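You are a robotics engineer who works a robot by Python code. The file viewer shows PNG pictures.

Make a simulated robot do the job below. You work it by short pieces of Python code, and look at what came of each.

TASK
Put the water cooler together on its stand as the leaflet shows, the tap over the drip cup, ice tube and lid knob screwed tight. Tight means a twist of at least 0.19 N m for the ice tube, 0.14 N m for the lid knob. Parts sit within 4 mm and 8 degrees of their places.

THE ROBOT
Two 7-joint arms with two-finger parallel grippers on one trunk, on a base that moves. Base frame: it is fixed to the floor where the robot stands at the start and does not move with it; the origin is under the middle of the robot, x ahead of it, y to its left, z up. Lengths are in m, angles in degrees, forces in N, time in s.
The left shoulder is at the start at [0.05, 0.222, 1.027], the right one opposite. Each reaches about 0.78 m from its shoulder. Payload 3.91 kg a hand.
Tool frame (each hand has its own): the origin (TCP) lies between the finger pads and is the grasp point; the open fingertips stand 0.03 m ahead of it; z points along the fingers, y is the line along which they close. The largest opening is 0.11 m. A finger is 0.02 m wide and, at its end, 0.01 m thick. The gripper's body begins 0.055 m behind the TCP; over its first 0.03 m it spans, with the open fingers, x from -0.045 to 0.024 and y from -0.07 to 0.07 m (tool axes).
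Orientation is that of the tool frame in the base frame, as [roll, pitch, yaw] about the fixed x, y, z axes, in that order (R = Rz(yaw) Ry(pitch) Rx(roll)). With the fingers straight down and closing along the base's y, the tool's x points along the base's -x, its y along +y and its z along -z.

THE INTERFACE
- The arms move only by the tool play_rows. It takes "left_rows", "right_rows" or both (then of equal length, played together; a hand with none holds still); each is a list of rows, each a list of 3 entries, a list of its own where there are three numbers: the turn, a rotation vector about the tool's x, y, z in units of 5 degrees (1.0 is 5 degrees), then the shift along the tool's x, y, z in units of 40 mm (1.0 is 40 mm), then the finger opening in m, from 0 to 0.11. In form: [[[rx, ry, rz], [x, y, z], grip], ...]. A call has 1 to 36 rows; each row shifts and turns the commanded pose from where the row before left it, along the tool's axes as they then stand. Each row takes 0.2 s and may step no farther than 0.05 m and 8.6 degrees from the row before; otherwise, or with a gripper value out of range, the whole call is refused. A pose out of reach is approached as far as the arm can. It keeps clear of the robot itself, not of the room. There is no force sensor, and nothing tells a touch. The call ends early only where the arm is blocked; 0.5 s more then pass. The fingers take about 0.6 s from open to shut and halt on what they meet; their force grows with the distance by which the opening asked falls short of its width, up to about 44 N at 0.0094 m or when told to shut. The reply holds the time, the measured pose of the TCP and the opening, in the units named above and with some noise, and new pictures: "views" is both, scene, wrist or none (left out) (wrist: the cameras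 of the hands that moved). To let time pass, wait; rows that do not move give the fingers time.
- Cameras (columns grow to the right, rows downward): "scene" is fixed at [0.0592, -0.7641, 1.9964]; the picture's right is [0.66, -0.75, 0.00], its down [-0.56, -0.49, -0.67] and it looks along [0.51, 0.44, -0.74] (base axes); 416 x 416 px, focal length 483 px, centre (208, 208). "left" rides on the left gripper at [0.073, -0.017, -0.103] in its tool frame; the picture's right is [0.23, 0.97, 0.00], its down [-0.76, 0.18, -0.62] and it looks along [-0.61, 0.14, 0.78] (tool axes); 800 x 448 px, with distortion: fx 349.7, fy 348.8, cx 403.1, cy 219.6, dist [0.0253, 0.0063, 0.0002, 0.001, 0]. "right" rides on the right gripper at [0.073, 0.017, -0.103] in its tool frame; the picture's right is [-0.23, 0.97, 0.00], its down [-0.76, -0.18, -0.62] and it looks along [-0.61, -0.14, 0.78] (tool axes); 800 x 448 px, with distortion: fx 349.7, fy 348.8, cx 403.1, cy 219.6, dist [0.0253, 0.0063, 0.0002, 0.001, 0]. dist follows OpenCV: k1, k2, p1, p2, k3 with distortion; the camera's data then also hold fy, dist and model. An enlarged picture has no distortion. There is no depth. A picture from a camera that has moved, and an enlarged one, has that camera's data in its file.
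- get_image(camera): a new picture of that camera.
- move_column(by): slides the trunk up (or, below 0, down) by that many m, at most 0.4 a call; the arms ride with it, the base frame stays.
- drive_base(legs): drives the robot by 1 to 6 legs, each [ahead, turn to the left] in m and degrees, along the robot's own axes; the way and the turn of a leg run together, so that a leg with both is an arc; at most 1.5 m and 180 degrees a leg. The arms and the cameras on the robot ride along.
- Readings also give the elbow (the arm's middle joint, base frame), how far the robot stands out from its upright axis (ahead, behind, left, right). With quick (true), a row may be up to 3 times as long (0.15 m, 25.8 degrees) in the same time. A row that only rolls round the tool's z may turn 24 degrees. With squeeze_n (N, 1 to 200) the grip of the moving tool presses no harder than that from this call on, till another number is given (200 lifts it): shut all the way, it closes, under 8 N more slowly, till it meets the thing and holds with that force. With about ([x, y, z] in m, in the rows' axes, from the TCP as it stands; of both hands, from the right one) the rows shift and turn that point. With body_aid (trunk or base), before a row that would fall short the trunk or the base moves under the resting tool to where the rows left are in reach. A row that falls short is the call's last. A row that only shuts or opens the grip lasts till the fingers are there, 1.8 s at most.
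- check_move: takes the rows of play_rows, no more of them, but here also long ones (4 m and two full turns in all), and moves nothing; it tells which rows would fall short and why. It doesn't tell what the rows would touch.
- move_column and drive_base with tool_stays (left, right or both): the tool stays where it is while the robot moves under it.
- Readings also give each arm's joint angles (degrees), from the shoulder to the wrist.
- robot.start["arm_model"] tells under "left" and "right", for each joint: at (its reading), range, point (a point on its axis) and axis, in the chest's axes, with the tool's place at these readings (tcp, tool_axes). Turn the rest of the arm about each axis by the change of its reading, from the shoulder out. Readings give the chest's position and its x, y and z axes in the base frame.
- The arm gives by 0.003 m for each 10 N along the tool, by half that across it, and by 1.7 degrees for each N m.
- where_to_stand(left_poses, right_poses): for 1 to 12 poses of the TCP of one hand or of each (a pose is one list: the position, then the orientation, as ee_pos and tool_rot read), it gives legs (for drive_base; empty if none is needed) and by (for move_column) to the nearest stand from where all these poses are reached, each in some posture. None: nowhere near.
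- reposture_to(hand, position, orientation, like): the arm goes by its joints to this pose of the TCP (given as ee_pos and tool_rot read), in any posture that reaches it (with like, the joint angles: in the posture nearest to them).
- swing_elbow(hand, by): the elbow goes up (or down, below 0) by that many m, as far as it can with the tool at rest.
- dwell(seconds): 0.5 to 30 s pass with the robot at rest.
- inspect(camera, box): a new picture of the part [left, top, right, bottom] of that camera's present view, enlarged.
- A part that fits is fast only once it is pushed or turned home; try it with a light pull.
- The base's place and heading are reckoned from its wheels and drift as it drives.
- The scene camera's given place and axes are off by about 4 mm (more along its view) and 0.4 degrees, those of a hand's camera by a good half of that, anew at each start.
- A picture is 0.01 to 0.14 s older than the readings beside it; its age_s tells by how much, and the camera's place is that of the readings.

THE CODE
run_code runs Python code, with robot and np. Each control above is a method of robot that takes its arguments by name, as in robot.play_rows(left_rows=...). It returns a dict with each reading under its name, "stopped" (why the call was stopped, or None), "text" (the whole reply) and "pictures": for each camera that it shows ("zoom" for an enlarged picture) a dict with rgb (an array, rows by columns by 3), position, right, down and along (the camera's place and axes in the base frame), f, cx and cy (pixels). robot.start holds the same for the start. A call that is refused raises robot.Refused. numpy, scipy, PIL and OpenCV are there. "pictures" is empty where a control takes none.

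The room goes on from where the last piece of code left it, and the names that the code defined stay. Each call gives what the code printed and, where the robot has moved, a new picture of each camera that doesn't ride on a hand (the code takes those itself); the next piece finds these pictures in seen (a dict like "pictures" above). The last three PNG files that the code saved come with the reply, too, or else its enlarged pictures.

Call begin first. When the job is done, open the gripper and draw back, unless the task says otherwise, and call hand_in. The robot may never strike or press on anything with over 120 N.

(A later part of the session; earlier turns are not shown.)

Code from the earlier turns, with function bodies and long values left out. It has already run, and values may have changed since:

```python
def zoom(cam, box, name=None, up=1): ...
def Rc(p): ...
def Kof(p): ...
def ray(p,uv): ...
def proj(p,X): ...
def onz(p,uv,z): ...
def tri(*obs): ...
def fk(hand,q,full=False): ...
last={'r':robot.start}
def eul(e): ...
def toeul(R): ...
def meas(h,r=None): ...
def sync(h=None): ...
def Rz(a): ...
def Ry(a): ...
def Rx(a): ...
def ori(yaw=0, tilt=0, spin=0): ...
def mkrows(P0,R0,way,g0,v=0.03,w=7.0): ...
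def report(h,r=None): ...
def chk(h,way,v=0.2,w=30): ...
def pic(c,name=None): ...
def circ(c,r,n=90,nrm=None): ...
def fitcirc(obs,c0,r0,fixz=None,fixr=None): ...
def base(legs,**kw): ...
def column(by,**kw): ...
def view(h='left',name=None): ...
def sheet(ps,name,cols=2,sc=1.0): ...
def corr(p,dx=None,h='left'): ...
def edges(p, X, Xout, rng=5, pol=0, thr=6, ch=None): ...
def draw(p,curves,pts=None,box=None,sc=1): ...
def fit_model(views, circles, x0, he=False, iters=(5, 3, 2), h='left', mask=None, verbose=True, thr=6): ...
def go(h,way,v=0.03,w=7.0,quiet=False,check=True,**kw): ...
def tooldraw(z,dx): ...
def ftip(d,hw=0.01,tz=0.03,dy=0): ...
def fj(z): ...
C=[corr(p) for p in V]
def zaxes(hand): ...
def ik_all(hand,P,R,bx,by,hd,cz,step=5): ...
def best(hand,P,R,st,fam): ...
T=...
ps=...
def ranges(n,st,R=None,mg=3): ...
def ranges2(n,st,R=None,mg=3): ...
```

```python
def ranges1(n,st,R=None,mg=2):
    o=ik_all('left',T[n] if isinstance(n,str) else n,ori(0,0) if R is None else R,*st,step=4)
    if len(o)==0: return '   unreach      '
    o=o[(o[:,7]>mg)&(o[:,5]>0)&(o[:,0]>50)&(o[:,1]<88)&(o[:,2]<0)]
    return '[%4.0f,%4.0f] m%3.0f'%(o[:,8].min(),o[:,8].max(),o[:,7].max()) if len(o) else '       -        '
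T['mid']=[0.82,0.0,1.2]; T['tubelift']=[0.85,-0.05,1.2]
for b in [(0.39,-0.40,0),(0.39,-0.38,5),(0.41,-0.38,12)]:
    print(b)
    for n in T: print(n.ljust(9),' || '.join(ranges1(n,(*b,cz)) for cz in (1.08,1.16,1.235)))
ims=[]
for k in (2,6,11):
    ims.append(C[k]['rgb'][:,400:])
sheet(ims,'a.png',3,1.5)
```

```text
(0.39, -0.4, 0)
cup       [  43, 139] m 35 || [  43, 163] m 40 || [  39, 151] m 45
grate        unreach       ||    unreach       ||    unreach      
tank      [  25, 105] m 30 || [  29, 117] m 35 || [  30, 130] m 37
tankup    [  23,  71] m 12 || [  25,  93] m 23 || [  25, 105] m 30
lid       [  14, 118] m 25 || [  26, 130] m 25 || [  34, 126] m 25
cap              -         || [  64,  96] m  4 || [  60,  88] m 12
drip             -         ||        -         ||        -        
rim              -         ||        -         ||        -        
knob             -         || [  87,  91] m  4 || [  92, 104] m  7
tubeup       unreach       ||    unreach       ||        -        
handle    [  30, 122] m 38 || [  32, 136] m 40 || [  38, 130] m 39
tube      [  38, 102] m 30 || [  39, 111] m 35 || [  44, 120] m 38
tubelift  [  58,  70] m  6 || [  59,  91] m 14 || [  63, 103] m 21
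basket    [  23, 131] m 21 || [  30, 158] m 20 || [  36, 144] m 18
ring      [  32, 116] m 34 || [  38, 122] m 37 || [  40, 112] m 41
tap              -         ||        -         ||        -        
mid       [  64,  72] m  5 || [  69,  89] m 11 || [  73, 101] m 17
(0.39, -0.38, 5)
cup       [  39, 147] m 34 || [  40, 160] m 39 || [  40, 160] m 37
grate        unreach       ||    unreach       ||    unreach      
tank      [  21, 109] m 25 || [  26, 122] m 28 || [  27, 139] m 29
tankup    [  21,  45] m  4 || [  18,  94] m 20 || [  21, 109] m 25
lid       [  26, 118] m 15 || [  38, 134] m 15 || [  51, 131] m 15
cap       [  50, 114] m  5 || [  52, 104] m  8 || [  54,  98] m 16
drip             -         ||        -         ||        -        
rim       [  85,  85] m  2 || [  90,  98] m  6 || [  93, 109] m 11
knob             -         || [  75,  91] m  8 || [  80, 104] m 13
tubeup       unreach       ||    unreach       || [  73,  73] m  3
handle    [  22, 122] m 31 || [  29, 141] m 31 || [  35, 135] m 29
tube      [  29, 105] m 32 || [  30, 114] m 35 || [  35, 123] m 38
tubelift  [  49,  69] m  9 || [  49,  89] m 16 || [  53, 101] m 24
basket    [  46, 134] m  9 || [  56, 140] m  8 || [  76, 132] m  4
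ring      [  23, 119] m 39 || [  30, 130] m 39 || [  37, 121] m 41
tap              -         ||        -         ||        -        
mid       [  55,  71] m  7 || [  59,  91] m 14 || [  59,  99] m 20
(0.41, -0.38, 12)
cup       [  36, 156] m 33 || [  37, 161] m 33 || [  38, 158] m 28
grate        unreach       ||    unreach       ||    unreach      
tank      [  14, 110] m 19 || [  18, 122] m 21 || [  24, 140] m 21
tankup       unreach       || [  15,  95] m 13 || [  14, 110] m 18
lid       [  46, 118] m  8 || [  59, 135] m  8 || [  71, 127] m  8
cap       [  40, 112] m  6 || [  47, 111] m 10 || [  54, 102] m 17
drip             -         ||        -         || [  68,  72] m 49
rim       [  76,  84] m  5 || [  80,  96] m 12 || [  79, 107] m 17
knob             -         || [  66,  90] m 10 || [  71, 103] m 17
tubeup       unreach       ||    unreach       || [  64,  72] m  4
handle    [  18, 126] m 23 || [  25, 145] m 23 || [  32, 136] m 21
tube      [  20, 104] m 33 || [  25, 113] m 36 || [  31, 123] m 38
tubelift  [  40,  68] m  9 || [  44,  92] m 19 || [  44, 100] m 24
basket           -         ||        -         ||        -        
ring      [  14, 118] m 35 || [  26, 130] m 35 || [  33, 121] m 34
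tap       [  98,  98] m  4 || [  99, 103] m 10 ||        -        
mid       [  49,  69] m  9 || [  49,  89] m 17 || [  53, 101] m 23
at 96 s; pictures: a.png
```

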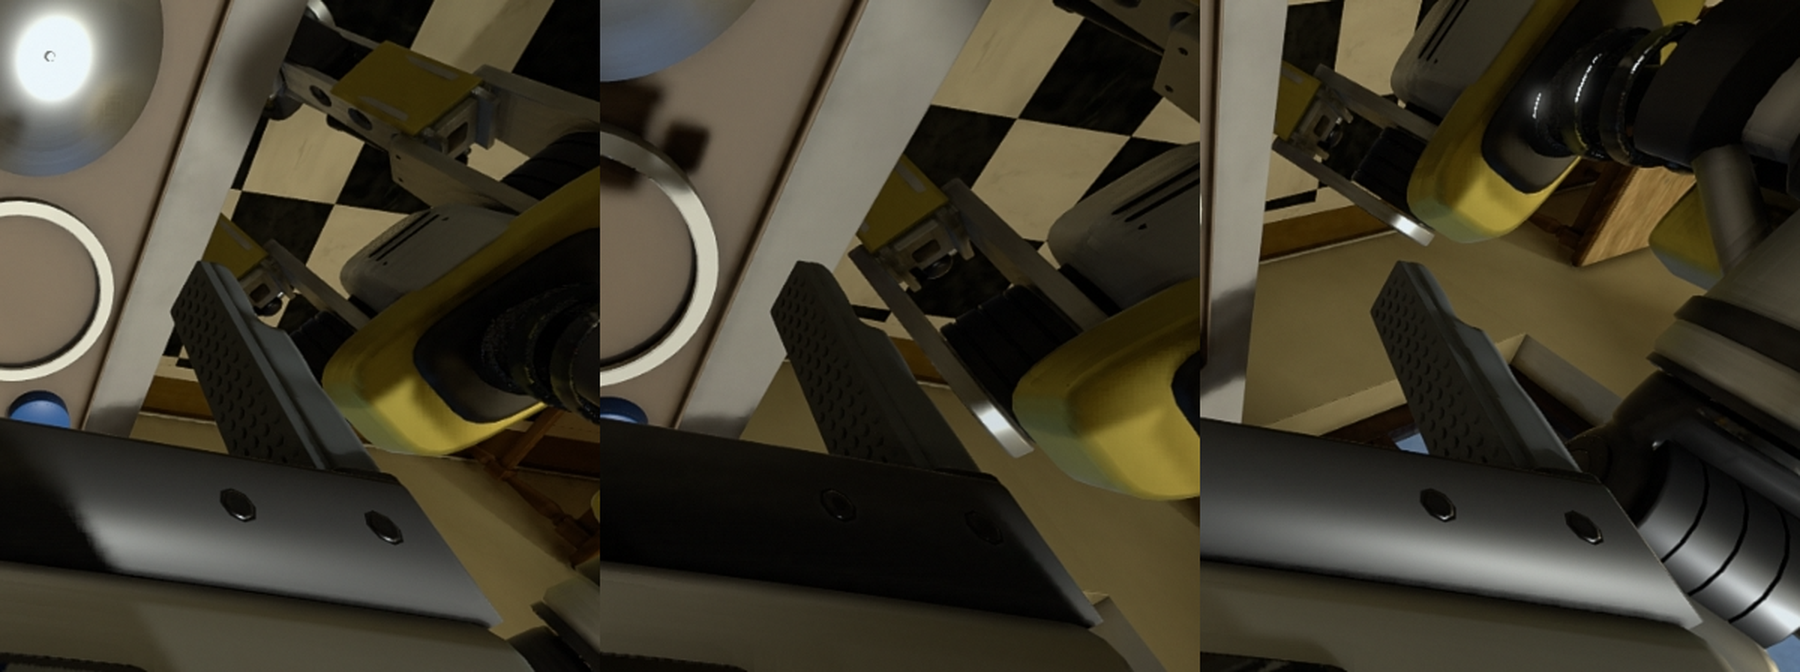

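```python
def rangesb(n,st,R=None,mg=2):
    o=ik_all('left',T[n] if isinstance(n,str) else n,ori(0,0) if R is None else R,*st,step=4)
    if len(o)==0: return '   unreach      '
    o=o[(o[:,7]>mg)&(o[:,5]>0)&(o[:,0]>30)&(o[:,1]<88)&(o[:,2]>0)&(o[:,8]<30)]
    return '[%4.0f,%4.0f] m%3.0f'%(o[:,8].min(),o[:,8].max(),o[:,7].max()) if len(o) else '       -        '
T['mid']=[0.80,0.0,1.2]
for b in [(0.335,-0.39,-20),(0.335,-0.39,-30),(0.335,-0.39,-45),(0.335,-0.39,-60)]:
    print(b)
    for n in T: print(n.ljust(9),' || '.join(rangesb(n,(*b,cz)) for cz in (1.08,1.16,1.235)))
print(tri((C[2],(400+325/1.5,378/1.5)),(C[6],(400+415/1.5,405/1.5)),(C[11],(400+210/1.5,195/1.5))))
print(tri((C[6],(400+425/1.5,452/1.5)),(C[11],(400+228/1.5,243/1.5))))
```

```text
(0.335, -0.39, -20)
cup       [-133, -29] m 20 || [-163, -35] m 21 || [-161, -37] m 22
grate        unreach       ||    unreach       ||    unreach      
tank             -         ||        -         ||        -        
tankup    [ -56, -40] m  6 || [ -40, -40] m  2 ||        -        
lid              -         ||        -         ||        -        
cap              -         ||        -         ||        -        
drip      [-117,  -9] m 47 || [-129,  -5] m 43 || [-144,  -0] m 34
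rim       [ -84,  -8] m 20 || [ -98,  -6] m 30 || [-108,  -4] m 39
knob      [ -54,  14] m  8 || [ -91,   1] m 23 || [-105,   3] m 33
tubeup       unreach       ||    unreach       || [ -72,   4] m 14
handle           -         ||        -         || [-159,-151] m  3
tube      [ -35, -35] m  3 ||        -         ||        -        
tubelift  [ -72,   4] m 17 || [ -91,   1] m 24 || [-100,   4] m 25
basket           -         ||        -         || [-159,-159] m  3
ring             -         ||        -         ||        -        
tap       [ -99, -15] m 31 || [-107, -11] m 40 || [-117,  -9] m 48
mid       [ -76,  -4] m 18 || [ -91,  -3] m 24 || [-100,   4] m 26
(0.335, -0.39, -30)
cup       [-127, -19] m 27 || [-145, -25] m 28 || [-160, -32] m 29
grate        unreach       ||    unreach       ||    unreach      
tank      [ -44, -36] m  5 || [ -40, -36] m  4 || [ -45, -37] m  5
tankup    [ -64, -28] m 10 || [ -47, -31] m  7 || [ -44, -36] m  5
lid              -         ||        -         ||        -        
cap              -         ||        -         || [ -77, -53] m  5
drip      [-117, -21] m 45 || [-130, -22] m 51 || [-134, -22] m 42
rim       [ -82, -22] m 17 || [ -99, -19] m 27 || [-109, -17] m 35
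knob      [ -54, -22] m  6 || [ -88, -16] m 20 || [-102, -14] m 29
tubeup       unreach       ||    unreach       || [ -71, -19] m 11
handle           -         ||        -         || [-145,-145] m  3
tube      [ -44, -20] m 10 || [ -46, -22] m 10 || [ -53, -29] m 10
tubelift  [ -74,  -6] m 18 || [ -89,  -5] m 28 || [-102,   2] m 29
basket           -         ||        -         || [-162,-150] m  6
ring             -         ||        -         ||        -        
tap       [-101, -25] m 27 || [-109, -21] m 36 || [-116, -20] m 44
mid       [ -74, -14] m 18 || [ -93,  -9] m 27 || [ -99,  -7] m 32
(0.335, -0.39, -45)
cup       [-124,  24] m 41 || [-137,  27] m 40 || [-157, -17] m 39
grate     [-154, -30] m 24 || [-159, -35] m 25 || [-157, -37] m 29
tank      [-103,  -7] m 16 || [-109, -13] m 16 || [-120, -20] m 16
tankup    [ -81,  -5] m 15 || [ -93,  -5] m 15 || [-103,  -7] m 16
lid              -         ||        -         ||        -        
cap              -         ||        -         || [-134, -14] m  2
drip      [-111, -55] m 34 || [-108, -56] m 44 || [ -72, -60] m 45
rim              -         || [ -99, -51] m 15 || [-108, -48] m 25
knob         unreach       || [ -90, -66] m  6 || [-105, -49] m 19
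tubeup       unreach       ||    unreach       ||        -        
handle    [ -57, -21] m 13 || [ -64, -28] m 13 || [-139, -35] m 12
tube      [-101, -13] m 16 || [-110,   2] m 20 || [-116,  16] m 20
tubelift  [ -75, -15] m 16 || [ -90, -14] m 27 || [-100, -12] m 34
basket    [ -41, -37] m  3 || [ -42, -42] m  4 || [-147, -43] m  4
ring      [ -48, -16] m  8 || [ -61, -29] m 10 || [ -66, -46] m  9
tap       [ -99, -59] m 13 || [-111, -55] m 24 || [-113, -53] m 32
mid       [ -73, -21] m 16 || [ -91, -19] m 26 || [ -99, -19] m 33
(0.335, -0.39, -60)
cup       [-120,  -4] m 49 || [-135,  -3] m 40 || [-142,   2] m 34
grate     [-131, -15] m 33 || [-162, -26] m 34 || [-161, -37] m 35
tank      [-101,  -9] m 22 || [-110,   2] m 27 || [-116,  12] m 27
tankup    [ -80, -16] m 19 || [ -93, -13] m 19 || [-100,  -8] m 22
lid              -         ||        -         ||        -        
cap              -         ||        -         || [-147, -31] m  5
drip             -         ||        -         ||        -        
rim              -         ||        -         ||        -        
knob         unreach       ||    unreach       ||        -        
tubeup       unreach       ||    unreach       ||    unreach      
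handle    [-114,   6] m 19 || [-121,  19] m 21 || [-140,  28] m 24
tube      [-102, -14] m 22 || [-111, -11] m 17 || [-117,  -5] m 16
tubelift  [ -74, -34] m 12 || [ -90, -26] m 22 || [-101, -25] m 30
basket    [-114, -14] m 16 || [-126, -26] m 15 || [-142, -34] m 14
ring             -         || [-125,  11] m  5 || [-138,  22] m 13
tap              -         ||        -         ||        -        
mid       [ -74, -46] m  8 || [ -89, -37] m 18 || [-101, -33] m 25
(array([ 0.4249, -0.285 ,  0.8723]), array([0.003 , 0.0052, 0.0038]))
(array([ 0.2993, -0.1843,  0.8097]), array([0.0017, 0.0017]))
at 96 s; pictures: none, as the robot has not moved
```

```python
def sol2(n,st,R=None,mg=2):
    o=ik_all('left',T[n] if isinstance(n,str) else n,ori(0,0) if R is None else R,*st,step=4)
    if len(o)==0: return o
    return o[(o[:,7]>mg)&(o[:,5]>0)&(o[:,0]<100)&(o[:,1]>93)&(o[:,11]>st[3])]
def ranges2(n,st,R=None):
    o=sol2(n,st,R)
    return '[%4.0f,%4.0f] m%3.0f'%(o[:,8].min(),o[:,8].max(),o[:,7].max()) if len(o) else '       -        '
T['mid']=[0.80,0.0,1.16]; T['tubelift']=[0.85,-0.15,1.2]; T['knob0']=[0.845,-0.32,0.885]; T['midhi']=[0.80,0.05,1.3]
for b in [(0.335,-0.39,-20),(0.335,-0.39,-30),(0.335,-0.39,-40),(0.335,-0.39,-50)]:
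    print(b)
    for n in T: print(n.ljust(9),' || '.join(ranges2(n,(*b,cz)) for cz in (1.0,1.08,1.16,1.235)))
```

```text
(0.335, -0.39, -20)
cup       [  32,  76] m 14 || [  27,  59] m 10 ||        -         ||        -        
grate            -         ||        -         ||        -         ||        -        
tank      [  84,  88] m  2 || [  64,  76] m  5 || [  60,  64] m  4 ||        -        
tankup           -         ||        -         || [  84,  88] m  2 || [  64,  76] m  5
lid              -         ||        -         ||        -         ||        -        
cap              -         ||        -         ||        -         || [  14,  54] m  9
drip      [  29, 101] m 16 || [ -61,  91] m 16 || [ -49,  79] m 22 || [ -36,  64] m 33
rim       [  12,  44] m  5 || [  28,  84] m 13 || [  22,  98] m 19 || [   0, 104] m 24
knob             -         || [ -54,  54] m  8 || [ -91,  89] m 17 || [  -5, 103] m 24
tubeup           -         ||        -         ||        -         || [ -72,  72] m 12
handle    [  60,  72] m  7 || [  57,  61] m  4 ||        -         ||        -        
tube      [  46,  94] m 17 || [  41,  89] m 23 || [  40,  80] m 22 || [  35,  67] m 17
tubelift         -         || [  50,  74] m  8 || [  43,  91] m 18 || [  38,  98] m 25
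basket           -         ||        -         ||        -         ||        -        
ring      [  48,  76] m 16 || [  44,  68] m 11 || [  48,  52] m  4 ||        -        
tap       [ -86,  86] m 10 || [  49,  97] m 14 || [  21, 101] m 17 || [ -61,  91] m 18
mid       [  50,  58] m  4 || [  45,  85] m 13 || [  37,  97] m 21 || [  31, 103] m 29
knob0     [  51,  75] m 11 || [  47,  63] m  7 || [  47,  47] m  2 ||        -        
midhi            -         ||        -         || [  44,  64] m  7 || [  40,  88] m 15
(0.335, -0.39, -30)
cup       [  20,  88] m 32 || [  13,  77] m 26 || [   7,  59] m 13 ||        -        
grate            -         ||        -         ||        -         ||        -        
tank      [  49,  93] m 14 || [  44,  84] m 19 || [  40,  76] m 16 || [  39,  63] m 12
tankup           -         || [  60,  76] m  6 || [  49,  93] m 14 || [  44,  84] m 19
lid       [  67,  75] m  4 ||        -         ||        -         ||        -        
cap              -         ||        -         ||        -         || [  15,  59] m  5
drip      [ -77, 103] m 13 || [ -69,  91] m 16 || [ -58,  78] m 24 || [ -46,  62] m 35
rim       [ -41,  39] m  5 || [ -82,  82] m  9 || [ -87,  97] m 13 || [ -77, 107] m 15
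knob             -         || [ -54,  54] m  8 || [ -88,  88] m 14 || [ -82, 102] m 19
tubeup           -         ||        -         ||        -         || [ -71,  73] m 11
handle    [  41,  81] m 19 || [  41,  73] m 15 || [  40,  56] m  9 ||        -        
tube      [  45,  93] m 20 || [  40,  96] m 28 || [  34,  90] m 29 || [  27,  79] m 28
tubelift         -         || [  50,  74] m 10 || [  46,  90] m 18 || [  36, 100] m 26
basket    [  69,  69] m  3 ||        -         ||        -         ||        -        
ring      [  38,  86] m 21 || [  37,  77] m 19 || [  31,  63] m 15 ||        -        
tap       [ -88,  88] m 10 || [ -89,  99] m 13 || [ -77, 103] m 13 || [ -68,  92] m 16
mid       [  60,  60] m  3 || [  55,  83] m 10 || [  47,  95] m 18 || [  35, 103] m 23
knob0     [  36,  84] m 25 || [  35,  75] m 21 || [  34,  58] m 12 ||        -        
midhi            -         ||        -         || [  52,  64] m  5 || [  48,  84] m 12
(0.335, -0.39, -40)
cup       [  11,  95] m 33 || [  -0,  88] m 41 || [ -13,  71] m 48 || [  -5,  55] m 13
grate            -         ||        -         ||        -         ||        -        
tank      [  43,  95] m 20 || [  38,  94] m 28 || [  32,  84] m 33 || [  26,  78] m 28
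tankup           -         || [  51,  79] m 11 || [  43,  95] m 20 || [  38,  94] m 27
lid       [  49,  81] m 15 || [  49,  73] m 12 || [  50,  58] m  6 ||        -        
cap              -         ||        -         ||        -         || [ -21,  59] m  2
drip      [ -85,  -9] m 19 || [ -77,  15] m 28 || [ -66,  38] m 33 || [ -55,  53] m 39
rim              -         || [ -62,  82] m 11 || [ -97,  99] m 16 || [ -87, 109] m 24
knob             -         || [ -29,  31] m  3 || [ -75,  89] m 16 || [ -96, 104] m 21
tubeup           -         ||        -         ||        -         || [ -57,  71] m 11
handle    [  35,  91] m 31 || [  29,  81] m 31 || [  27,  71] m 23 || [  20,  48] m  9
tube      [  50,  94] m 20 || [  43, 103] m 27 || [  31,  95] m 23 || [  19,  87] m 22
tubelift         -         || [  58,  78] m  8 || [  54,  90] m 15 || [  47,  99] m 22
basket    [  46,  78] m 16 || [  41,  65] m 12 || [  40,  48] m  5 ||        -        
ring      [  37,  93] m 13 || [  30,  86] m 12 || [  22,  78] m 15 || [  19,  55] m 10
tap       [ -50, -30] m  7 || [-100, -24] m 12 || [ -85,  -5] m 20 || [ -76,  16] m 29
mid              -         || [  72,  84] m  6 || [  67,  95] m 10 || [  58, 106] m 13
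knob0     [  34,  94] m 28 || [  27,  83] m 26 || [  20,  72] m 29 || [  13,  53] m 10
midhi            -         ||        -         || [  64,  64] m  2 || [ -86,  86] m  7
(0.335, -0.39, -50)
cup       [   5, 101] m 30 || [ -15,  89] m 35 || [ -37,  75] m 40 || [ -23,  57] m 47
grate     [  28,  68] m 12 || [  23,  51] m  7 ||        -         ||        -        
tank      [  43,  95] m 20 || [  37, 101] m 27 || [  29,  93] m 32 || [  18,  86] m 31
tankup           -         || [  51,  79] m 12 || [  43,  95] m 20 || [  37, 101] m 27
lid       [  40,  88] m 16 || [  39,  79] m 12 || [  38,  70] m 13 || [  37,  45] m  5
cap              -         ||        -         ||        -         || [ -36,  60] m  3
drip      [ -19, -11] m  5 || [ -86,   2] m  6 || [   6,  14] m  6 || [  22,  26] m  3
rim              -         || [ -23,   1] m  7 || [ -31,  -3] m  9 || [-103,   9] m 11
knob             -         ||        -         || [ -30,  90] m 12 || [ -40, 104] m 14
tubeup           -         ||        -         ||        -         ||        -        
handle    [  38,  98] m 27 || [  26,  90] m 24 || [  13,  77] m 26 || [   5,  69] m 28
tube      [  59,  95] m 14 || [  51, 103] m 20 || [  37,  93] m 18 || [  18,  86] m 18
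tubelift         -         || [  73,  77] m  3 || [  69,  93] m  9 || [  65, 101] m 13
basket    [  35,  87] m 30 || [  29,  77] m 27 || [  27,  63] m 17 || [  25,  37] m  4
ring      [  41,  97] m  8 || [  26,  86] m  6 || [  11,  75] m  9 || [   6,  62] m 17
tap              -         || [ -19, -19] m  4 || [ -22,  -6] m  6 || [ -88,   4] m 12
mid              -         || [ -84, -72] m  5 || [ -89, -65] m  9 || [ -78, 106] m  7
knob0     [  37,  97] m 22 || [  24,  88] m 20 || [  10,  78] m 22 || [   1,  65] m 29
midhi            -         ||        -         || [ -58, -50] m  4 || [ -82, -50] m  9
at 96 s; pictures: none, as the robot has not moved
```

```python
def stance(r=None):
    r=r or last['r']; c=r['chest position']; a=r['chest axes'][0]
    return (c[0],c[1],np.degrees(np.arctan2(a[1],a[0])),c[2])
def fkw(h,q,st=None):
    st=st or stance(); P,A,pts=fk(h,q,True); Rb=Rz(st[2]); o=np.array([st[0],st[1],st[3]])
    return Rb@P+o,Rb@A,pts@Rb.T+o
sync()
st=stance(); print(st)
Pg,Rg=np.array([0.80,-0.22,1.17]),ori(30,0)
o=sol2(Pg,st,Rg); print(np.round(o[::2],2))
qg=o[np.argmin(np.abs(o[:,8]-70))][:7]; q0=np.array(last['r']['left_joint angles'])
for t in np.linspace(0,1,9):
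    P,A,pts=fkw('left',q0+(qg-q0)*t); print(np.round(P,3),np.round(A[:,2],2),np.round(pts[3],2))
```

```text
(0.332, -0.3914, np.float64(-29.76193720738585), 1.1552)
[[ -13.06  106.32   43.34  108.38  -63.84  111.51  -88.77    3.49   94.7     0.66    0.      1.25]
 [  -1.61  111.54   27.67  108.38  -60.32  105.69  -92.02    9.31   86.7     0.64    0.      1.27]
 [   4.31  117.45   17.47  108.38  -56.56  100.08  -95.56   14.92   78.7     0.62   -0.      1.3 ]
 [   7.3   123.65   10.07  108.38  -52.51   94.72  -99.41   20.28   70.7     0.61   -0.01    1.32]
 [   8.62  129.99    4.19  108.38  -48.12   89.65 -103.61   17.01   62.7     0.59   -0.02    1.35]
 [   8.89  136.37   -0.83  108.38  -43.35   84.94 -108.21   10.63   54.7     0.58   -0.04    1.37]
 [   8.44  142.75   -5.36  108.38  -38.17   80.64 -113.23    4.25   46.7     0.56   -0.06    1.39]]
[ 0.818 -0.254  1.16 ] [-0.    0.01 -1.  ] [ 0.69 -0.02  1.24]
[ 0.815 -0.25   1.132] [-0.1  -0.13 -0.99] [ 0.69 -0.01  1.2 ]
[ 0.811 -0.234  1.114] [-0.16 -0.24 -0.96] [0.67 0.01 1.17]
[ 0.807 -0.208  1.105] [-0.17 -0.31 -0.93] [0.64 0.03 1.16]
[ 0.803 -0.181  1.107] [-0.14 -0.33 -0.93] [0.62 0.04 1.17]
[ 0.799 -0.162  1.121] [-0.09 -0.3  -0.95] [0.59 0.05 1.2 ]
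[ 0.797 -0.159  1.141] [-0.04 -0.22 -0.98] [0.58 0.04 1.24]
[ 0.799 -0.178  1.161] [-0.01 -0.11 -0.99] [0.59 0.02 1.29]
[ 0.8  -0.22  1.17] [-0.  0. -1.] [ 0.61 -0.01  1.32]
at 96 s; pictures: none, as the robot has not moved
```

```python
def elbow(h,by):
    r=robot.swing_elbow(hand=h,by=by); last['r']=r; report(h); return r
elbow('left',0.04)
go('left',[([0.83,-0.27,1.19],ori(30,0))])
Pg=np.array([0.80,-0.22,1.19]); o=sol2(Pg,stance(),Rg); qg=o[np.argmin(np.abs(o[:,8]-70))][:7]; q0=np.array(last['r']['left_joint angles'])
zs_=[fkw('left',q0+(qg-q0)*t)[0][2] for t in np.linspace(0,1,9)]; print(np.round(zs_,3))
if min(zs_)>1.09:
    r=robot.reposture_to(hand='left',position=list(map(float,Pg)),orientation=list(map(float,toeul(Rg))),like=list(map(float,qg))); last['r']=r; print(r['text']); sync()
```

```text
left pos [ 0.8186 -0.2535  1.1608] rot [179.8, -0.1, -150.2] dP(mm) [1.4 0.7 1.2] dR [-0.22 -0.01  0.1 ] w 0.1095 q [160.3, 66.4, -136.6, 105.2, -62.1, 104.0, -89.2] elb [0.6669, -0.019, 1.2726] chest [0.3323, -0.3907, 1.1536] t 96.9
left pos [ 0.8321 -0.2675  1.1921] rot [-179.9, 0.1, -149.8] dP(mm) [2.1 2.5 2.1] dR [-0.04 -0.14  0.2 ] w 0.1095 q [153.9, 62.3, -127.8, 97.6, -61.1, 107.3, -89.7] elb [0.6789, -0.0411, 1.2853] chest [0.3325, -0.3905, 1.1537] t 97.8
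[1.191 1.153 1.127 1.111 1.109 1.123 1.149 1.176 1.19 ]
clock: 103.0
left_ee_pos: [0.8001, -0.2193, 1.1903]
left_tool_rot: [180.0, -0.1, -149.9]
left_gripper_width: 0.1095
left_joint angles: [6.8, 124.5, 12.9, 105.5, -51.0, 97.9, -100.0]
left_elbow: [0.605, -0.0114, 1.3293]
right_ee_pos: [0.4602, -0.8311, 1.1617]
right_tool_rot: [-179.8, 5.3, 149.9]
right_gripper_width: 0.11
right_joint angles: [-9.0, 114.6, 37.2, 117.1, 121.0, -96.8, 40.3]
right_elbow: [0.1639, -0.8596, 1.2837]
trunk travel left (down, up): [-0.396, 0.086]
robot x, y, heading: [0.3346, -0.3895, -29.9]
stands out: [0.386, 0.293, 0.537, 0.56]
chest position: [0.3327, -0.3915, 1.1552]
chest axes: [[0.8681, -0.4964, 0.0], [0.4964, 0.8681, 0.0], [0.0, 0.0, 1.0]]
at 103 s; pictures: scene
```

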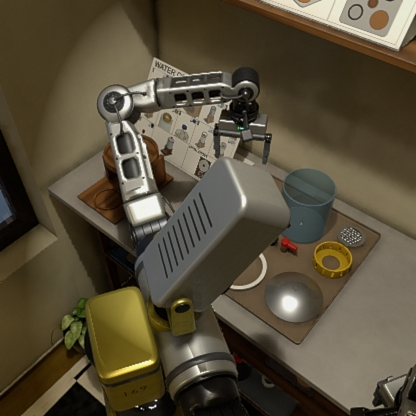

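```python
W=[]
def cview(h='left',name=None):
    r=robot.dwell(seconds=0.5); last['r']=r
    p=corr(pic(h,name),h=h); p['fixed']=False; p['done']=True; p['P'],p['R']=meas(h); return p
go('left',[([0.80,-0.05,1.16],ori(60,0)),([0.70,0.05,1.14],ori(70,0))]); W.append(cview())
go('left',[([0.72,0.12,1.12],ori(120,0))]); W.append(cview())
go('left',[([0.77,0.15,1.12],ori(180,0))]); W.append(cview())
go('left',[([0.70,0.19,1.12],ori(250,0))]); W.append(cview())
sheet(W,'a.png')
```

```text
left pos [0.6998 0.0497 1.1391] rot [-179.6, 0.1, -110.3] dP(mm) [-0.2 -0.3 -0.9] dR [-0.04 -0.41 -0.3 ] w 0.1095 q [61.3, 142.5, -54.2, 105.3, -63.4, 99.1, -108.3] elb [0.4145, 0.0413, 1.2732] chest [0.3326, -0.3915, 1.1522] t 105.6
left pos [0.7228 0.1203 1.1209] rot [179.8, 0.2, -60.0] dP(mm) [2.8 0.3 0.9] dR [0.07 0.27 0.  ] w 0.1095 q [52.4, 139.3, -61.7, 89.0, -62.6, 92.1, -72.9] elb [0.4482, 0.0347, 1.2912] chest [0.3326, -0.3915, 1.1522] t 108.0
left pos [0.7716 0.1484 1.1205] rot [-179.9, 0.0, 0.1] dP(mm) [ 1.6 -1.6  0.5] dR [0.1 0.  0.1] w 0.1095 q [37.1, 132.9, -60.2, 73.4, -54.6, 87.5, -20.9] elb [0.508, 0.031, 1.3088] chest [0.3327, -0.3915, 1.1521] t 110.7
left pos [0.7019 0.1889 1.1214] rot [179.8, -0.3, 70.1] dP(mm) [ 1.9 -1.1  1.4] dR [ 0.21 -0.29  0.1 ] w 0.1095 q [34.0, 142.6, -75.8, 74.5, -42.4, 80.4, 33.5] elb [0.4777, 0.0081, 1.3414] chest [0.3325, -0.3914, 1.1522] t 113.5
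at 114 s; pictures: scene, a.png
```

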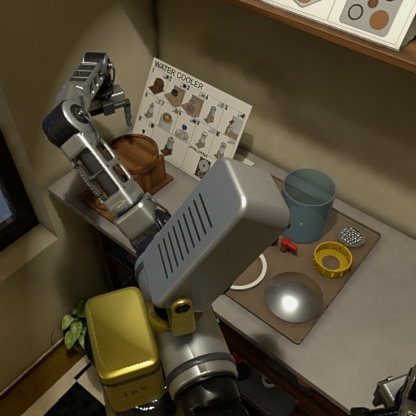

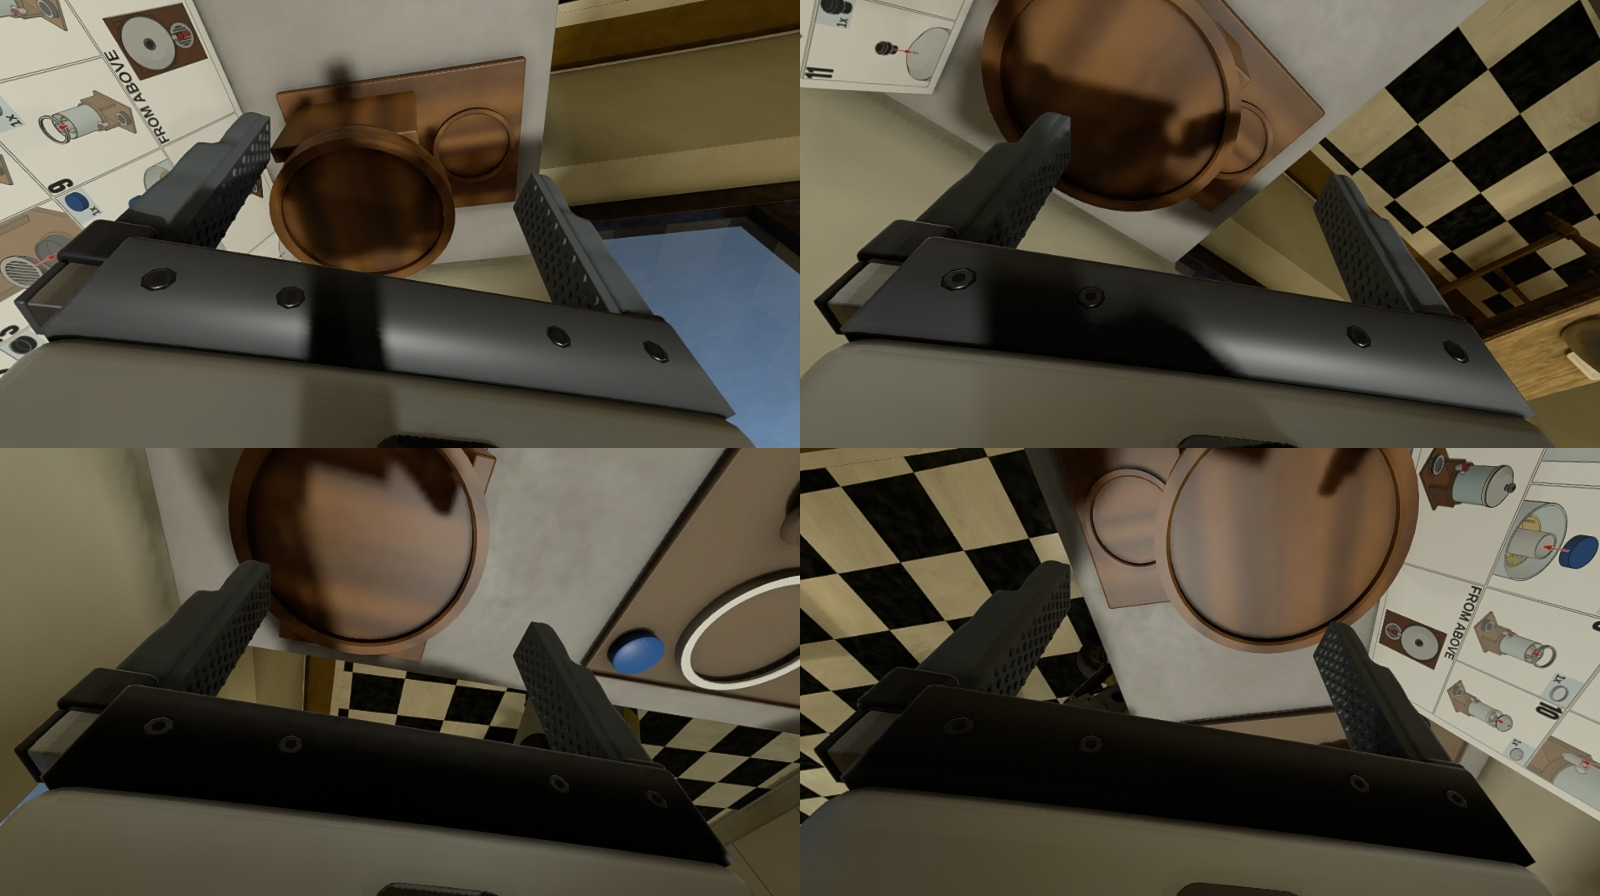

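```python
_corr0=corr
def corr(p,dx=None,h='left'):
    if p.get('done'): return p
    q=_corr0(p,dx,h); q['done']=True; return q
c,e=fitcirc([(W[0],[(270,205),(455,215),(365,272),(365,138)]),(W[1],[(183,80),(435,110),(335,210),(260,190)]),(W[2],[(231,70),(488,75),(360,208),(290,185)]),(W[3],[(355,90),(617,60),(490,204),(400,172)])],[.76,.17,.99],.085); print(c,e); sc_=c
c,e=fitcirc([(W[0],[(434,145),(520,142),(478,109),(475,182)]),(W[3],[(286,68),(330,20),(340,118)]),(W[1],[(472,132),(445,96),(440,178)])],[.645,.17,.865],.043); print(c,e); dc_=c
sheet([draw(p,[circ(sc_[:3],sc_[3]),circ(dc_[:3],dc_[3])]) for p in W],'a.png')
z1=zoom('left',[560,0,800,260],'b.png',1.5)
```

```text
[0.754  0.1733 0.9808 0.0859] 0.004526296748432691
[0.6317 0.1723 0.8617 0.0483] 0.0029497839863072985
at 114 s; pictures: a.png, b.png
```

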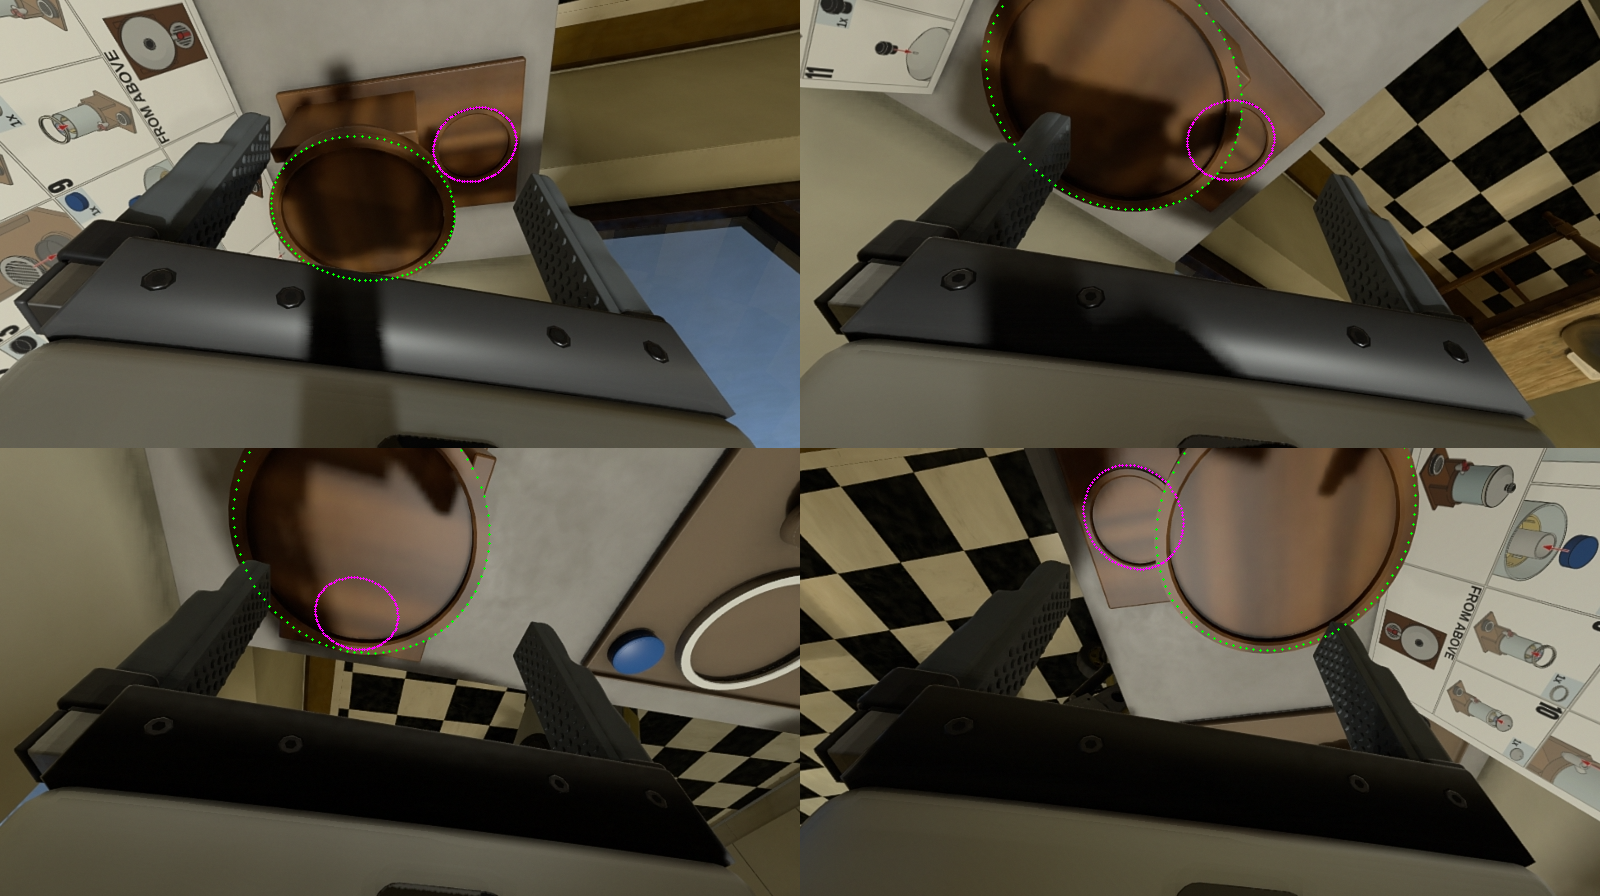

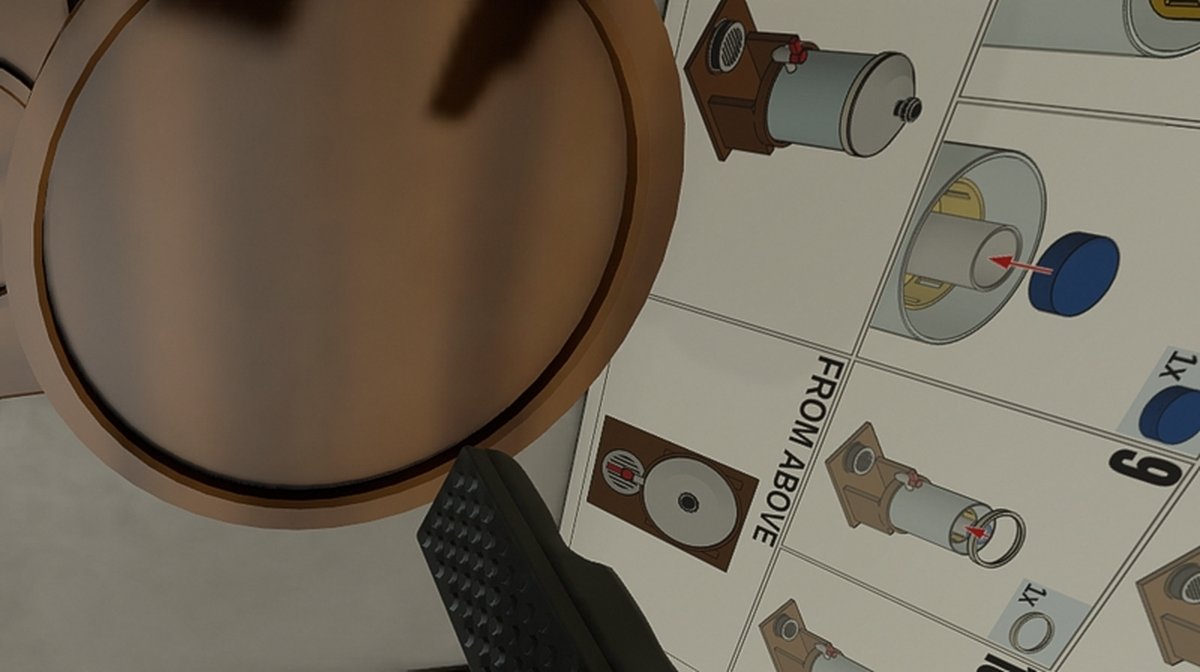

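```python
go('left',[([0.63,0.17,1.08],ori(180,-15))]); W.append(cview())
go('left',[([0.615,0.172,1.0],ori(180,-15))]); W.append(cview())
zc=zoom('scene',[60,110,150,200],'b.png',2)
go('left',[([0.60,0.172,1.05],ori(180,-15)),([0.60,0.12,1.05],ori(110,0))]); W.append(cview())
go('left',[([0.59,0.13,1.04],ori(50,0))]); W.append(cview())
sheet(W[4:],'a.png')
```

```text
left pos [0.6309 0.1708 1.0791] rot [-180.0, -15.0, -0.4] dP(mm) [ 0.9  0.8 -0.9] dR [ 0.  -0.  -0.4] w 0.1095 q [102.7, 146.7, -64.7, 96.3, -91.7, 109.2, -22.9] elb [0.3714, 0.0462, 1.1082] chest [0.3326, -0.3914, 1.1518] t 116.6
Traceback (most recent call last):
  File "code40", line 3, in <module>
    go('left',[([0.615,0.172,1.0],ori(180,-15))]); W.append(cview())
    ~~^^^^^^^^^^^^^^^^^^^^^^^^^^^^^^^^^^^^^^^^^^^
  File "code23", line 9, in go
    raise RuntimeError('check: '+c['text'])
RuntimeError: check: left hand would fall short: row 1 (row 1: joint 2, 6 at its end (1 is at the shoulder); short by 0.041 m and 0.0 degrees; another posture of the arm reaches the last pose; with body_aid the robot looks for a place from which the rows are in reach)
at 117 s; pictures: scene
```

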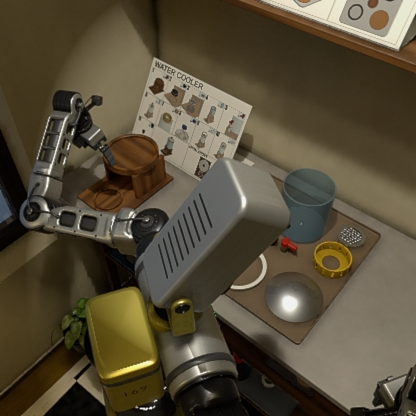

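```python
def smap(P,R,st,mg=1):
    o=ik_all('left',P,R,*st,step=4)
    if len(o)==0: return 'unreach'
    o=o[(o[:,5]>0)&(o[:,0]<125)&(o[:,0]>-80)&((o[:,1]>90)|(o[:,0]<40))]
    s=''
    for a in range(-120,121,8):
        m=o[np.abs(o[:,8]-a)<=2.01]
        s+= ('|' if a==0 else '.') if len(m)==0 or m[:,7].max()<mg else str(int(min(9,m[:,7].max()//4)))
    return s
print(' '*18,''.join(('|' if a%40==0 else ' ') for a in range(-120,121,8)))
for hd in (-30,-20,-10):
  for cz in (1.08,1.155):
    print(hd,cz)
    for z in (1.1,1.05,1.0,0.95,0.905):
        print(('%.2f'%z).ljust(18),smap([0.63,0.172,z],ori(180,-12),(0.333,-0.391,hd,cz)))
    print('cup'.ljust(18),smap([0.961,-0.16,0.895],ori(180,-12),(0.333,-0.391,hd,cz)))
    print('cupup'.ljust(18),smap([0.94,-0.13,1.1],ori(180,-12),(0.333,-0.391,hd,cz)))
    print('mid'.ljust(18),smap([0.82,0.0,1.08],ori(180,-12),(0.333,-0.391,hd,cz)))
    print('mid2'.ljust(18),smap([0.72,0.12,1.08],ori(180,-12),(0.333,-0.391,hd,cz)))
```

```text
|    |    |    |    |    |    |
-30 1.08
1.10               ....013210.....|...............
1.05               ....1232210....|...............
1.00               .....1332210...|...............
0.95               ......133322110|...............
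0.91               ......034433221100.............
cup                ...............|.023467985..643
cupup              ...............|....1235654310.
mid                ...............|......12345320.
mid2               .....0.........|.........01221.
-30 1.155
1.10               ....0233210....|...............
1.05               .....02332110..|...............
1.00               ......0343322110...............
0.95               .......255443322110...........0
0.91               ........35655543322100........1
cup                ...............|023466530..9765
cupup              ...............|...1235677643..
mid                ...............|....01234565320
mid2               ......0........|........0011221
-20 1.08
1.10               ....00.........|.........01210.
1.05               .....00........|.........012210
1.00               ......0........|........0011221
0.95               .......000.....|.....0000111222
0.91               .......111111111111111111111111
cup                ...............|..012432.......
cupup              ...............|....012445431..
mid                ...............|....0234664310.
mid2               ...............|......01234421.
-20 1.155
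1.10               .....00........|........0012210
1.05               ......00.......|.......00111221
1.00               .......110000000000000011111122
0.95               ........12222222222222211111111
0.91               ........03333444433333222111113
cup                ...............|..0111.........
cupup              ...............|...02345642....
mid                ...............|...013457875320
mid2               ...............|....01123445421
-10 1.08
1.10               ...............|......01234320.
1.05               ...............|.....012345421.
1.00               ...............|....01223455421
0.95               ...............|..0112334455532
0.91               ...............0112233444555543
cup                ...............|.....0.........
cupup              ...............|......01221....
mid                ...............|....123566532..
mid2               ...............|....0123565421.
-10 1.155
1.10               ...............|....01123455320
1.05               ...............|...012234455421
1.00               ...............|011223344555542
0.95               .............011223344555555543
0.91               ..........001223345556666555434
cup                ...............|...............
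cupup              ...............|.....12220.....
mid                ...............|...124578863...
mid2               ...............|...123456775421
at 117 s; pictures: none, as the robot has not moved
```

```python
r=base([[0,17]],tool_stays='left'); report('left'); W.append(cview())
go('left',[([0.62,0.172,1.0],ori(180,-15))]); W.append(cview())
zc=zoom('scene',[60,110,150,200],'b.png',2)
sheet([draw(p,[circ(sc_[:3],sc_[3]),circ(dc_[:3],dc_[3])]) for p in W[4:]],'a.png')
```

```text
None [0.3278, -0.3918, -13.2] [0.3327, -0.3918, 1.1549] 120.7 [0.368, 0.293, 0.685, 0.56]
left pos [0.6335 0.1687 1.08  ] rot [-180.0, -15.0, -0.3] dP(mm) [0. 0. 0.] dR [0. 0. 0.] w 0.1095 q [102.7, 124.8, -72.9, 101.3, -89.0, 103.7, -11.3] elb [0.3406, 0.0952, 1.1266] chest [0.3327, -0.3918, 1.1549] t 120.7
left pos [0.6209 0.1731 0.9977] rot [-179.8, -15.0, 0.1] dP(mm) [ 0.9  1.1 -2.3] dR [0.19 0.   0.15] w 0.1095 q [101.6, 132.8, -87.6, 105.8, -91.1, 88.0, -14.1] elb [0.3029, 0.0835, 1.1198] chest [0.3326, -0.3916, 1.1561] t 122.3
at 123 s; pictures: scene, b.png, a.png
```

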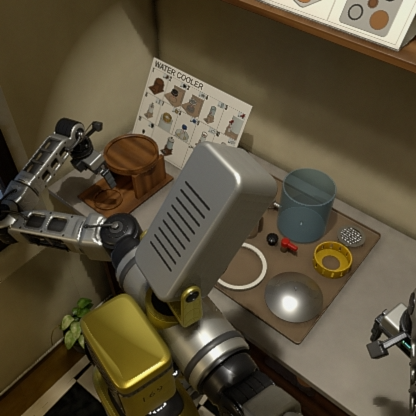

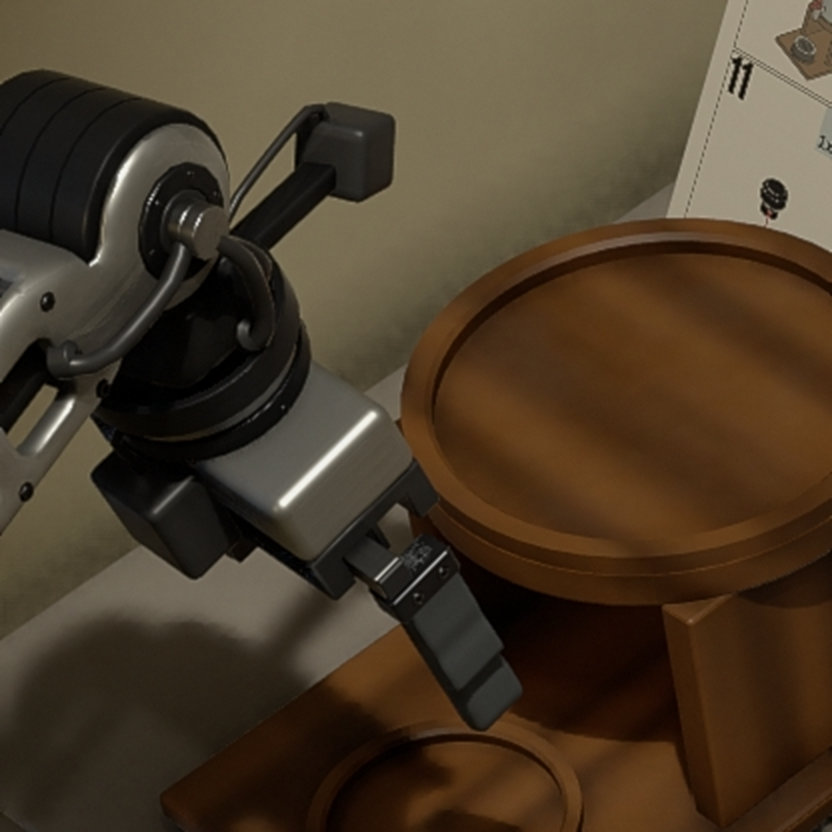

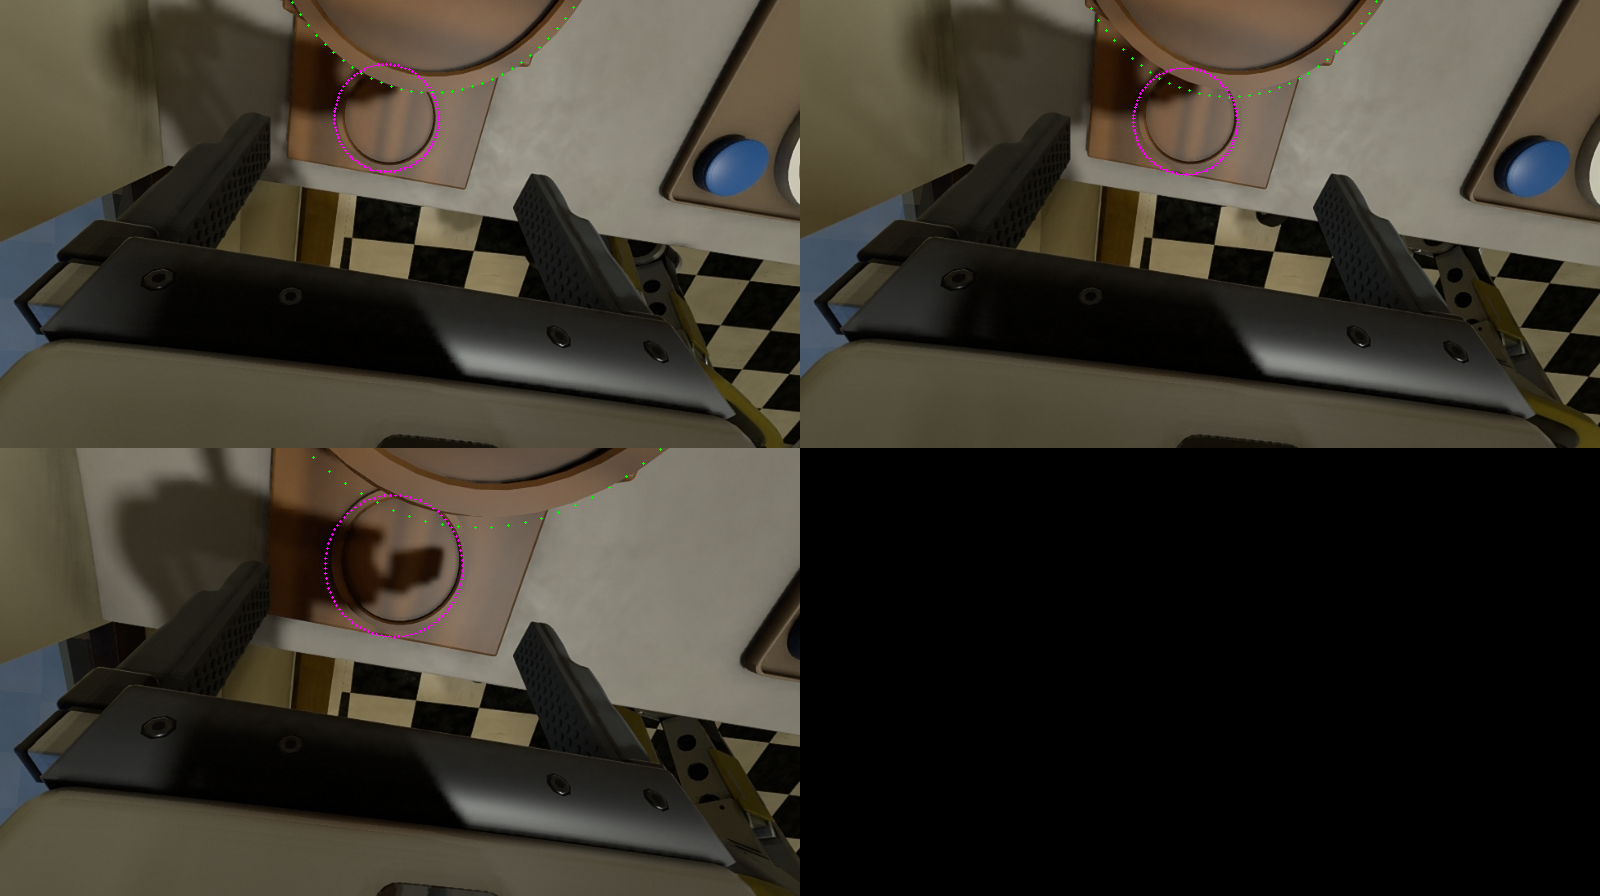

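```python
def zview(X,half,h='left',base=None):
    p=base or cview(h); uv=proj(p,X); d=(np.array(X)-p['position'])@p['along']; r_=half/d*350*1.1
    r_=max(r_,38)
    box=np.array([uv[0]-r_,uv[1]-r_,uv[0]+r_,uv[1]+r_]); box=np.clip(box,0,[800,448,800,448])
    z=corr(zoom(h,box),h=h); z['P'],z['R']=p['P'],p['R']; z['full']=p; return z
def bright(p,g=0.6):
    q=dict(p); q['rgb']=(255*(p['rgb']/255.)**g).astype(np.uint8); return q
D=[zview(dc_[:3],0.055)]
go('left',[([0.60,0.16,1.02],ori(170,-10)),([0.60,0.13,1.0],ori(100,0))]); D.append(zview(dc_[:3],0.055))
go('left',[([0.59,0.15,0.99],ori(45,0))]); D.append(zview(dc_[:3],0.055))
sheet([bright(p) for p in D],'a.png')
```

```text
left pos [0.6007 0.1298 1.0008] rot [-179.8, 0.0, -80.1] dP(mm) [ 0.7 -0.2  0.8] dR [ 0.03 -0.2  -0.1 ] w 0.1095 q [91.1, 129.5, -83.6, 112.2, -88.0, 96.8, -84.4] elb [0.3142, 0.0877, 1.1556] chest [0.3319, -0.3909, 1.1552] t 126.2
left pos [0.591  0.1503 0.9904] rot [-180.0, 0.2, -134.8] dP(mm) [1.  0.3 0.4] dR [ 0.14 -0.14  0.2 ] w 0.1095 q [90.4, 130.7, -83.9, 108.6, -88.3, 96.0, -143.8] elb [0.3109, 0.0881, 1.1469] chest [0.3323, -0.3921, 1.1481] t 128.8
at 129 s; pictures: scene, a.png
```

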